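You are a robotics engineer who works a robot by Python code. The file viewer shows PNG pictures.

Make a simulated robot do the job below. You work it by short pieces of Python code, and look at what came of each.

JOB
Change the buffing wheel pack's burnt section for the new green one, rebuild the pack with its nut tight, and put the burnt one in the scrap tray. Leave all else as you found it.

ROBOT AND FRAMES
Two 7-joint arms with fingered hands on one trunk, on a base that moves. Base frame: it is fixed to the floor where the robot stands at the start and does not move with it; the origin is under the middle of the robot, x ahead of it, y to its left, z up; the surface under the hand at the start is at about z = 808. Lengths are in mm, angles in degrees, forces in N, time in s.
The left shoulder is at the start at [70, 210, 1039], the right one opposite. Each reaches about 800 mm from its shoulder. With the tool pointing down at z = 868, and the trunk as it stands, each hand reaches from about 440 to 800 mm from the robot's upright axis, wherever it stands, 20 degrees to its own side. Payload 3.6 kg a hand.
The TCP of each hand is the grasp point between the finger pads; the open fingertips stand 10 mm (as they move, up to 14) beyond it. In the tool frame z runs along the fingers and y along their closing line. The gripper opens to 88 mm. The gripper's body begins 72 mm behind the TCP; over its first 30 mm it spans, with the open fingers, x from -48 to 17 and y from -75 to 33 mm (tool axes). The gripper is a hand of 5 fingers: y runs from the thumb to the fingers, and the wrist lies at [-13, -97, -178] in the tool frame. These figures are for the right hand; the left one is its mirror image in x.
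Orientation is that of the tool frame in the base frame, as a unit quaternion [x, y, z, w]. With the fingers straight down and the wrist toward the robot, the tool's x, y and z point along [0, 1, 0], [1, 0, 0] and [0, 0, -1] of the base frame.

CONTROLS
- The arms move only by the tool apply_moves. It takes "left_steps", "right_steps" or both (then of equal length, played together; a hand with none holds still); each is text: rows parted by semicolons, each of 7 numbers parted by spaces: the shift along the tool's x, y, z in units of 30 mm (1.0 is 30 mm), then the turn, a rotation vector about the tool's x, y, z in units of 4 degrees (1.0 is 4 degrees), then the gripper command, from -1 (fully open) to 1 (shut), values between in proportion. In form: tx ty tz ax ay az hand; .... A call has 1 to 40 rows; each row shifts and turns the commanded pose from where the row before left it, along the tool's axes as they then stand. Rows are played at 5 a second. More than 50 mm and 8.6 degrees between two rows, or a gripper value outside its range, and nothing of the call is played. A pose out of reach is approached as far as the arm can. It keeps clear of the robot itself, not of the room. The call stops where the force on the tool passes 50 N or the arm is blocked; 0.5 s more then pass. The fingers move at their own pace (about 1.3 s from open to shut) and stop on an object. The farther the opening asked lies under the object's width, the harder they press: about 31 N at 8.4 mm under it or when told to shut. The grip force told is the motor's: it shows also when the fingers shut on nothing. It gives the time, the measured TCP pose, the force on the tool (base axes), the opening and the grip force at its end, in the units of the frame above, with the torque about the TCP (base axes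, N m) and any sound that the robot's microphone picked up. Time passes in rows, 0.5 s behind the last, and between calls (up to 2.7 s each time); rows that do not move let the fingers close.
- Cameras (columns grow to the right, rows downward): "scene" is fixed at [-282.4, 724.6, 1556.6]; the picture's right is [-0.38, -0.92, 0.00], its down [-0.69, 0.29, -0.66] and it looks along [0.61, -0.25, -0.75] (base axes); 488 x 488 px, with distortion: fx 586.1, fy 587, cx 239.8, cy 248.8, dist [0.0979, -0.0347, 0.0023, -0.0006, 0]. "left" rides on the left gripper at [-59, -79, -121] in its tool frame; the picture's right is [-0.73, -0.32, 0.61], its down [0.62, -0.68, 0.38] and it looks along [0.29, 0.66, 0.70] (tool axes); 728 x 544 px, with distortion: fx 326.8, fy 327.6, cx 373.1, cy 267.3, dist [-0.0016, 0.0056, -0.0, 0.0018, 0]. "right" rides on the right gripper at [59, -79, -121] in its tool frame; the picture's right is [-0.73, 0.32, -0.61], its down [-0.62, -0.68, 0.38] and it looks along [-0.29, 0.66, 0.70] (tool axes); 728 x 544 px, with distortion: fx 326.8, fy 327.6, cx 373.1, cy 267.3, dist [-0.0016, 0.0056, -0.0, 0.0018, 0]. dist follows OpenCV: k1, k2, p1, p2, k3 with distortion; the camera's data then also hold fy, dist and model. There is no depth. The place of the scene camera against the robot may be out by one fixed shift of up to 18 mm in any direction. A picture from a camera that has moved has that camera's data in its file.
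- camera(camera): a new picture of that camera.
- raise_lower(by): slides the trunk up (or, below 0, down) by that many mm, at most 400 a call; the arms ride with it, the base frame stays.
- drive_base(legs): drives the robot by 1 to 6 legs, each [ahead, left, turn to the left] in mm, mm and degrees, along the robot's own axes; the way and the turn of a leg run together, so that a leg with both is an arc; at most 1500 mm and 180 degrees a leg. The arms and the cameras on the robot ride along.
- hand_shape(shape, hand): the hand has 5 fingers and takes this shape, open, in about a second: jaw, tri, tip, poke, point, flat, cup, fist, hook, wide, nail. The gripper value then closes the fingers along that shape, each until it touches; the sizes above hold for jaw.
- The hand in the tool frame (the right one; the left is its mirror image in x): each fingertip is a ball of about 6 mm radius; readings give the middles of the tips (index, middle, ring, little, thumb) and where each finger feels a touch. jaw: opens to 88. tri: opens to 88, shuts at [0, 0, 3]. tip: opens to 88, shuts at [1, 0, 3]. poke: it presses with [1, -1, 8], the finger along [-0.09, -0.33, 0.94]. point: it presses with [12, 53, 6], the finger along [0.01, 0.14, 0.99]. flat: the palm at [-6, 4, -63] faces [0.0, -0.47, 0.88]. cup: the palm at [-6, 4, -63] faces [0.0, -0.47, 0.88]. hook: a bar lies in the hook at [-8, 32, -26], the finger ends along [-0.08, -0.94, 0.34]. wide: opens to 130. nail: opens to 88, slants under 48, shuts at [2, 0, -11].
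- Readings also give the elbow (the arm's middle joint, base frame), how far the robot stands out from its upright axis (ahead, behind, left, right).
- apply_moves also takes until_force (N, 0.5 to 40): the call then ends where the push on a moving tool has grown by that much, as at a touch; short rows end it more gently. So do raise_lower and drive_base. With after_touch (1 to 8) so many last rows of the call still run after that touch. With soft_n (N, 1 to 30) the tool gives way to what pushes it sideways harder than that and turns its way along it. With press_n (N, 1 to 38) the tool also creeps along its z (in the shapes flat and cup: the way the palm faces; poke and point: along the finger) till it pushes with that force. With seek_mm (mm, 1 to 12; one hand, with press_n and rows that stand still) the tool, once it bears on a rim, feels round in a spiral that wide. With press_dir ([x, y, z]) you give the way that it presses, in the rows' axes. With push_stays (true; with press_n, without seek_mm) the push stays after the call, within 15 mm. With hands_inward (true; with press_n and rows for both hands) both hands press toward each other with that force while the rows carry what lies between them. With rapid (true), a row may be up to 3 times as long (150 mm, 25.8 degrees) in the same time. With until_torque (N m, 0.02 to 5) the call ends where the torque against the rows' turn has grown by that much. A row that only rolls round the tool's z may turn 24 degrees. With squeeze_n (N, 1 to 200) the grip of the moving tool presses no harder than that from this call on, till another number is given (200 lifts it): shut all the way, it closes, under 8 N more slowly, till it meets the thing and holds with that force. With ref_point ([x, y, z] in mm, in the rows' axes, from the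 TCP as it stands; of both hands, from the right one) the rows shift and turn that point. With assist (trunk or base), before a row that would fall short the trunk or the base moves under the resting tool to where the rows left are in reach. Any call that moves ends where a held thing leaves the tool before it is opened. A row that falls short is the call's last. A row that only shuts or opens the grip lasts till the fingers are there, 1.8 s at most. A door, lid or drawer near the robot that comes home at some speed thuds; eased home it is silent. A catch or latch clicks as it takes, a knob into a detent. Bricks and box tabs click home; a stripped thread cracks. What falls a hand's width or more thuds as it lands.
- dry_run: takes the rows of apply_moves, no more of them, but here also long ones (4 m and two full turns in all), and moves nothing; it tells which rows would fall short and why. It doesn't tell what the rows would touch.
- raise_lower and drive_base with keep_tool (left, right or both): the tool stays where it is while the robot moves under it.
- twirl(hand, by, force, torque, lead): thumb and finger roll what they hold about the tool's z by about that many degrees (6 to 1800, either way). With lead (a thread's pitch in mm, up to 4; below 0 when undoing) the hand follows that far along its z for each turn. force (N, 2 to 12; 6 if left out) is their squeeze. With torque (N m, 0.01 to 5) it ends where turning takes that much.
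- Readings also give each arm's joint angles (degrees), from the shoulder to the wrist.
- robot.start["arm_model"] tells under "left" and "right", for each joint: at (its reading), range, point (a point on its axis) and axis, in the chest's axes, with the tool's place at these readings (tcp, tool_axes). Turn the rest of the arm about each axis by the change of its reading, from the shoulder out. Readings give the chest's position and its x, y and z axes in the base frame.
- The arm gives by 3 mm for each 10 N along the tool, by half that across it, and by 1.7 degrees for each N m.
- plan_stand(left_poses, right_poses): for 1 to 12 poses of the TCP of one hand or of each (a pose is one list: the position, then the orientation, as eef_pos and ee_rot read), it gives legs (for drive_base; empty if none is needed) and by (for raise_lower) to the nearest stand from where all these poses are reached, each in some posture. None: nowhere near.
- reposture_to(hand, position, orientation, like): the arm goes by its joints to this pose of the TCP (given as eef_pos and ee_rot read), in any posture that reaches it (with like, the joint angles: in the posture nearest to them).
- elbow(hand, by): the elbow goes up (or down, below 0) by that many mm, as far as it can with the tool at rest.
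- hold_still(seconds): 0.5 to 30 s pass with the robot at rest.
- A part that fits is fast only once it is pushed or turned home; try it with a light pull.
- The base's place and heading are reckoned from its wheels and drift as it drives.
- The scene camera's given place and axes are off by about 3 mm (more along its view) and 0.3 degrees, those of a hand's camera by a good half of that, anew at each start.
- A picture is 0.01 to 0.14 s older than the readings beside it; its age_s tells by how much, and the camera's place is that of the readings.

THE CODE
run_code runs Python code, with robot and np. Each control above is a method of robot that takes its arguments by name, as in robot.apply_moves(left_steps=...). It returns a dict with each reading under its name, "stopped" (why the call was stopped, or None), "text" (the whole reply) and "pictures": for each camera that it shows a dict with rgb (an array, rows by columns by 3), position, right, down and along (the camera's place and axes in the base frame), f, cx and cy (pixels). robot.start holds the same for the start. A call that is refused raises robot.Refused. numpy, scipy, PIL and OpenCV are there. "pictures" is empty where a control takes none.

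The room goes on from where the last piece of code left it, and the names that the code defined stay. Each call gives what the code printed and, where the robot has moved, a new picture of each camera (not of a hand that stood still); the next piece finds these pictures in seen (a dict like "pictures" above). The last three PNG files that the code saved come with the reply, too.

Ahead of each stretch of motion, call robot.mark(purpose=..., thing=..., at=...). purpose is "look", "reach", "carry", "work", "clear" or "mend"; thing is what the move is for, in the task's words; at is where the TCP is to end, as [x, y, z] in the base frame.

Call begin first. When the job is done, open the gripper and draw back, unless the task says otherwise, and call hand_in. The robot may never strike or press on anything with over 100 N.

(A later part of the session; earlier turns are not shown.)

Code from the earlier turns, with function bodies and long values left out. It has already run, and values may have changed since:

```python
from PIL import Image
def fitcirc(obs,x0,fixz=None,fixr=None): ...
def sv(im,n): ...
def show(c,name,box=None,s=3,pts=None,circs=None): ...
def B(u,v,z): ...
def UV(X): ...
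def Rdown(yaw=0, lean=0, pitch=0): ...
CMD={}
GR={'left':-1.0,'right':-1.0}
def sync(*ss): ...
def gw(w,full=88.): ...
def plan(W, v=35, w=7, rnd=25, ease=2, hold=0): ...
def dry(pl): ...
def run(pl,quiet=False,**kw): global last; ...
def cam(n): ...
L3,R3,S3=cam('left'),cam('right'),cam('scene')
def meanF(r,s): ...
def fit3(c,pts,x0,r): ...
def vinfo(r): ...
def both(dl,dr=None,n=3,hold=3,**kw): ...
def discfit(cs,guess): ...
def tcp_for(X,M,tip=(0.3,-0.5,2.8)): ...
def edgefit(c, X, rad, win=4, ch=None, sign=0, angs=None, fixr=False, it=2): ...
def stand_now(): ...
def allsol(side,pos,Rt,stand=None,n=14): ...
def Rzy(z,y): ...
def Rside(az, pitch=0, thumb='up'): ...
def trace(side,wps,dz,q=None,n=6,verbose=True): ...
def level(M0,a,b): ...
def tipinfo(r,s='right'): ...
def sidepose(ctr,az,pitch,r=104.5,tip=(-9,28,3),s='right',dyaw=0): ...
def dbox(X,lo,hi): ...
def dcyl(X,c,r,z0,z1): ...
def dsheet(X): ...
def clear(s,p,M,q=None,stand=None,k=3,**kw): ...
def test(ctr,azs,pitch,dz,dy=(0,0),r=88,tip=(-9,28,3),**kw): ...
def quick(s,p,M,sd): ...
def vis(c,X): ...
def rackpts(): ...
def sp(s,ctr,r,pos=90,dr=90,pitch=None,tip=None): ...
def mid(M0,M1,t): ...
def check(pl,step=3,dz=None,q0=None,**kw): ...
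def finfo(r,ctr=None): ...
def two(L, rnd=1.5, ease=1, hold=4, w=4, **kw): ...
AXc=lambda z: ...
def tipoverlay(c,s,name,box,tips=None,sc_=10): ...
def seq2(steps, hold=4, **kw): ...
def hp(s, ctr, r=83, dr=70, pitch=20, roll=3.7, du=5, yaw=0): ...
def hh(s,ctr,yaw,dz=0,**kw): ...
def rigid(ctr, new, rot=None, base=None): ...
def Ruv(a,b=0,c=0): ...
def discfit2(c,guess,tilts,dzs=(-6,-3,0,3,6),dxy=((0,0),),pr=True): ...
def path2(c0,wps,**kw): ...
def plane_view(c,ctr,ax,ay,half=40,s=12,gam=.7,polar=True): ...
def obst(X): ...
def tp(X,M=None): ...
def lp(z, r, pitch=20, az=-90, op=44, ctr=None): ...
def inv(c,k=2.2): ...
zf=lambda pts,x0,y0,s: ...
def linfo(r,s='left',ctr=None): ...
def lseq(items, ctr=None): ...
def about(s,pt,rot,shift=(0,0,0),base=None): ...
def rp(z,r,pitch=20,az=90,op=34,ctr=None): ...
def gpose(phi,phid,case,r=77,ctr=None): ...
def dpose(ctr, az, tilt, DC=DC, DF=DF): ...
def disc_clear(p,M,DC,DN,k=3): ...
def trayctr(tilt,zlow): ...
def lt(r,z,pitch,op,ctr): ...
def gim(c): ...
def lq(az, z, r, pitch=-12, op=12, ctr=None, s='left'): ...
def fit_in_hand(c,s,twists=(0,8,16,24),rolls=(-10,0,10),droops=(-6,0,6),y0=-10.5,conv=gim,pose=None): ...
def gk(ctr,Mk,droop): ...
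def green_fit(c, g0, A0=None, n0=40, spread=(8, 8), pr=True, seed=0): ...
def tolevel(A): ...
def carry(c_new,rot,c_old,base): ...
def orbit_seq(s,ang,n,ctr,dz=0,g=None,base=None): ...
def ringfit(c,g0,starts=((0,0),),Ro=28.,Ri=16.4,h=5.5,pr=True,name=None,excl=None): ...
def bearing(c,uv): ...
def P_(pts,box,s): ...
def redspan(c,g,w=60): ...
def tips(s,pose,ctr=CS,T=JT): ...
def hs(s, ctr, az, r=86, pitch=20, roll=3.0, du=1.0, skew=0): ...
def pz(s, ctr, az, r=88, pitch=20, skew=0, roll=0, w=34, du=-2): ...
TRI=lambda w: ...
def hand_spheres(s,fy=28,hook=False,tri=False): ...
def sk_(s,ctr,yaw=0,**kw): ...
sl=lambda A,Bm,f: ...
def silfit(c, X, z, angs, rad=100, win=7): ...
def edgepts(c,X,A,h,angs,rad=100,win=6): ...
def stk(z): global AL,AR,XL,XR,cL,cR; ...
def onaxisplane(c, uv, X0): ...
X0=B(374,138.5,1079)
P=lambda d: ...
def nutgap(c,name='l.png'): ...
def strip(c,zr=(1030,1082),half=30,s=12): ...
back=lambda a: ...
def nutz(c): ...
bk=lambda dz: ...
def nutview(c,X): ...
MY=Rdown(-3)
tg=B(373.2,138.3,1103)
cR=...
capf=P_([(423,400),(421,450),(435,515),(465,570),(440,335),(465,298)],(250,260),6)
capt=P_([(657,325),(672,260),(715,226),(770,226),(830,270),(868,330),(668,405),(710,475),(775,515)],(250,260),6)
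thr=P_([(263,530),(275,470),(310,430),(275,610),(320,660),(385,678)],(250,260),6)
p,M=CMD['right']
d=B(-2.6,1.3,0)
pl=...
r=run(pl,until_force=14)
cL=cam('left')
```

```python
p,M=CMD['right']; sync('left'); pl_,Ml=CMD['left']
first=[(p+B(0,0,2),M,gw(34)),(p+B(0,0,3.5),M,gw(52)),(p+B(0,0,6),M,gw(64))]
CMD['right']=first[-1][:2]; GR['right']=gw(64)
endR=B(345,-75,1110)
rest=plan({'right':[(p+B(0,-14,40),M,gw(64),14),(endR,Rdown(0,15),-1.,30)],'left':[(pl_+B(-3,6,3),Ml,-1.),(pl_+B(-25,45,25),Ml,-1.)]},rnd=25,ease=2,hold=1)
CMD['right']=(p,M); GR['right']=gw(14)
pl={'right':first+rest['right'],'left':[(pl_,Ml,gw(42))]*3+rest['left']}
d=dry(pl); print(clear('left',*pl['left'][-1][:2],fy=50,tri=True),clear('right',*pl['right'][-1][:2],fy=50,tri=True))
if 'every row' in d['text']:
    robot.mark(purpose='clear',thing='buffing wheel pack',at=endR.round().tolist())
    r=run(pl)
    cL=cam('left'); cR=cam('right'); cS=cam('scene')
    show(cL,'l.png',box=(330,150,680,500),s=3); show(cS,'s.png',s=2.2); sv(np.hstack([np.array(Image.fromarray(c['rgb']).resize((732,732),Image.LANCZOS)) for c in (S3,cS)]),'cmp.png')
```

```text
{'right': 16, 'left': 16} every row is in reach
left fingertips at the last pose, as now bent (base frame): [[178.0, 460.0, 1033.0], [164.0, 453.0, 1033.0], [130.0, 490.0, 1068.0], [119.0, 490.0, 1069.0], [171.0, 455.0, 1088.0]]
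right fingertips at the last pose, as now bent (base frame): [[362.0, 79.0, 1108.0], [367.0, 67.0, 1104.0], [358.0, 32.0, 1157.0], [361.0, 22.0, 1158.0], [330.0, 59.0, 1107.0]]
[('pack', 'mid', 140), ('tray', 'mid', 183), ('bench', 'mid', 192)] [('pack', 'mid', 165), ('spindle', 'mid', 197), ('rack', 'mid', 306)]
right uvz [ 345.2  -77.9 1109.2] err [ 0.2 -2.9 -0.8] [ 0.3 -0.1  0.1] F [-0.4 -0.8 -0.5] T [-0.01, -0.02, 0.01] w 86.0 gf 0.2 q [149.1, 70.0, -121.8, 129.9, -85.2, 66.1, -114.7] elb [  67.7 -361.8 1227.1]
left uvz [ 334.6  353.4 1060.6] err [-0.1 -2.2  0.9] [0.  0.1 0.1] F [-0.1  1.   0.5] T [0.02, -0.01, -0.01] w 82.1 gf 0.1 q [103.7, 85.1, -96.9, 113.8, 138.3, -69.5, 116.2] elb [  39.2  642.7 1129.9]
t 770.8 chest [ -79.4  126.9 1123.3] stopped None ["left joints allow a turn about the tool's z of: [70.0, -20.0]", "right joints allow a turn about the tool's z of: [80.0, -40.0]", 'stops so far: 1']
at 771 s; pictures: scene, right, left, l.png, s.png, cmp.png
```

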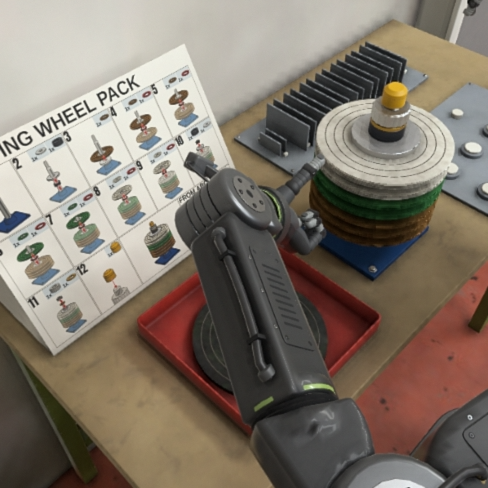

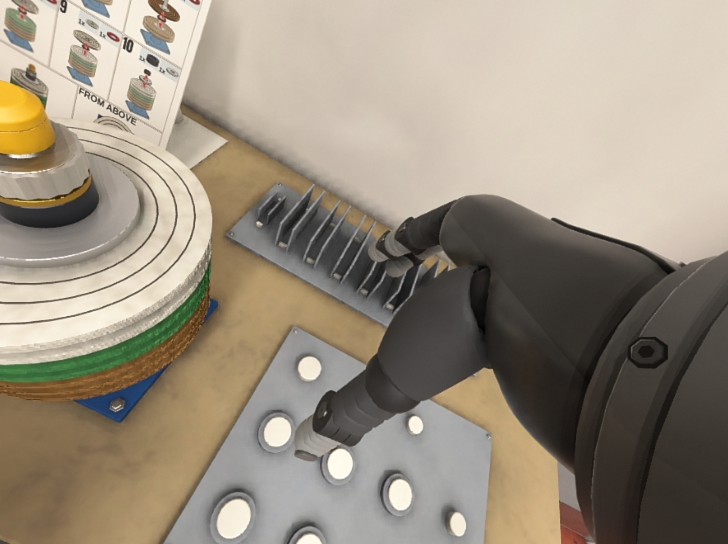

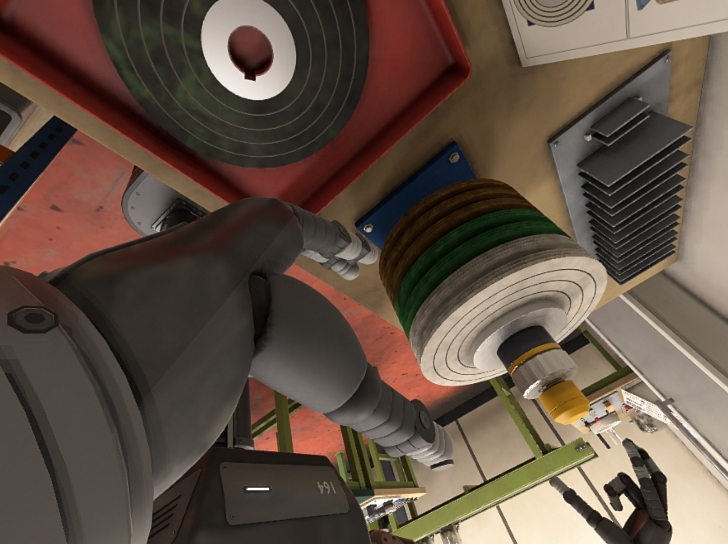

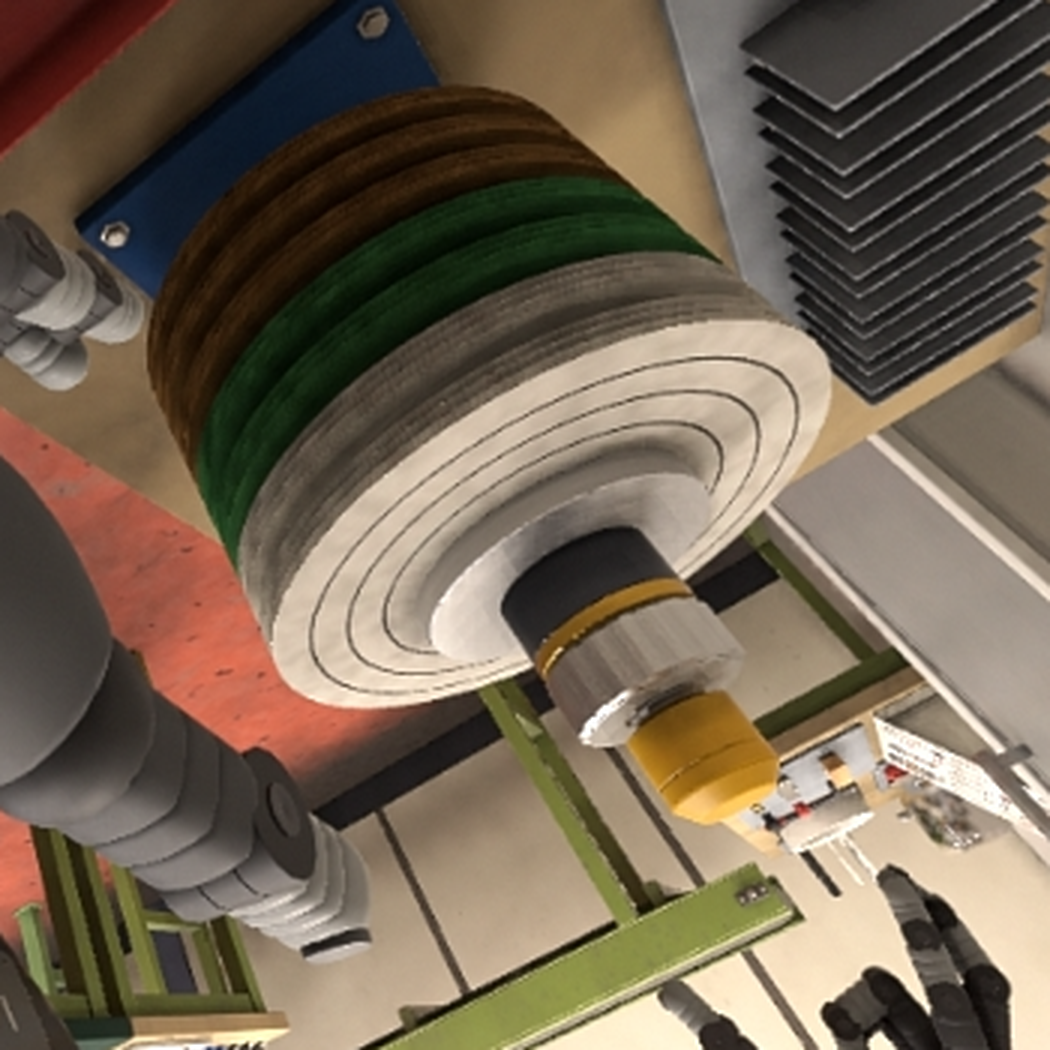

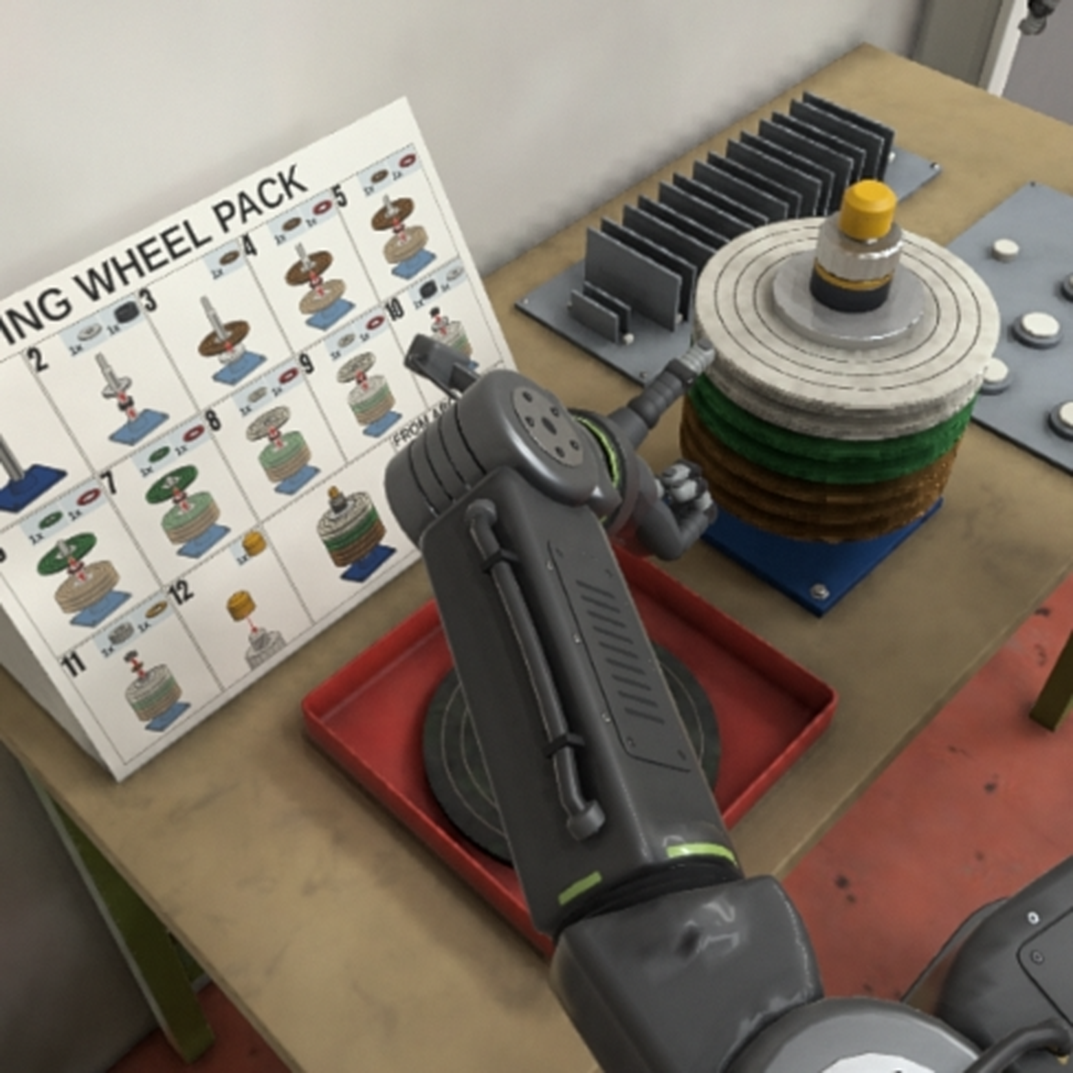

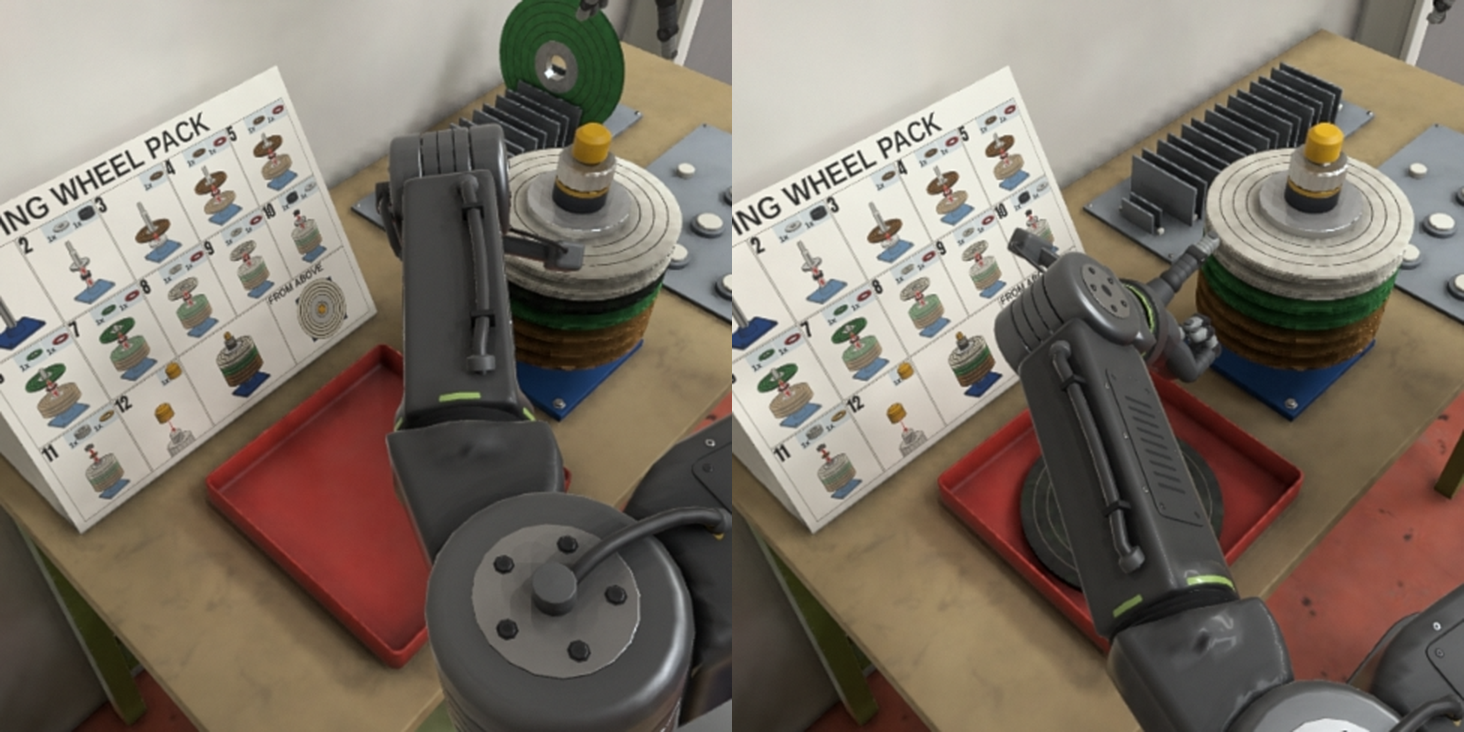

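```python
a=S3['rgb'][70:170,345:445]; b=cS['rgb'][70:170,345:445]
im=np.hstack([a,b,np.clip(128+2*(b.astype(int)-a),0,255).astype(np.uint8)]); sv(np.array(Image.fromarray(im).resize((1500,500),Image.LANCZOS)),'cmp2.png')
print(discfit2(cL,B(374,138,1005),[(0,0)],dzs=(-2,0,2)) is not None)
```

```text
ctr [ 373.2  139.  1003.7] tilt(u,v) [-0.1 -0.1] 0.16 [196]
True
at 771 s; pictures: cmp2.png
```

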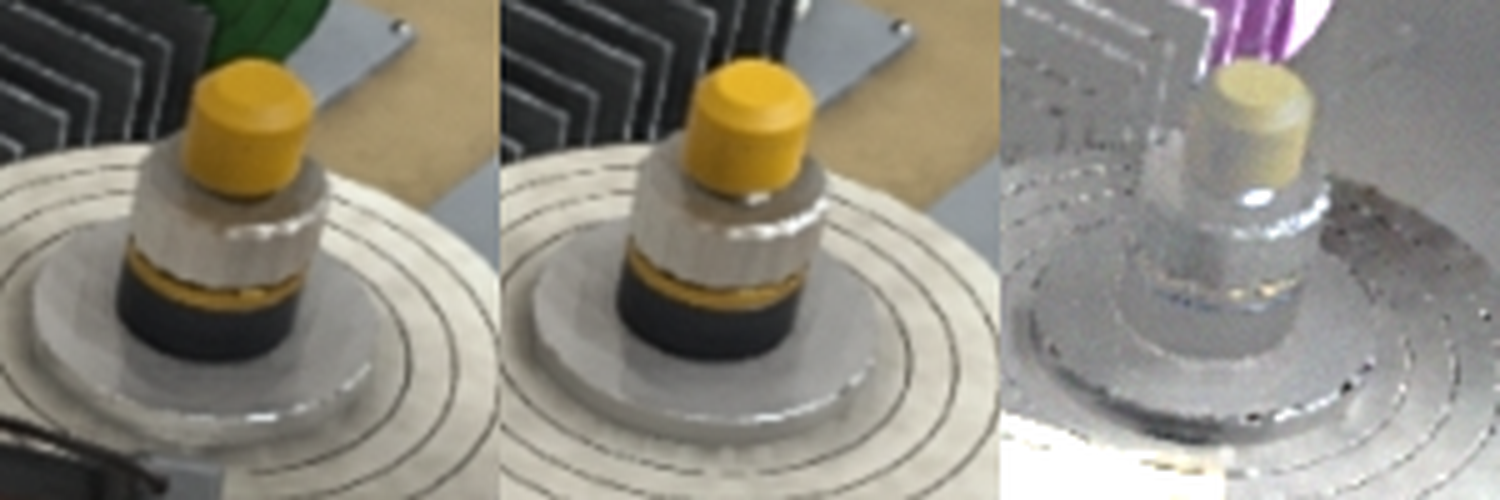

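Request:
hand_in()

```text
Handed in.
```

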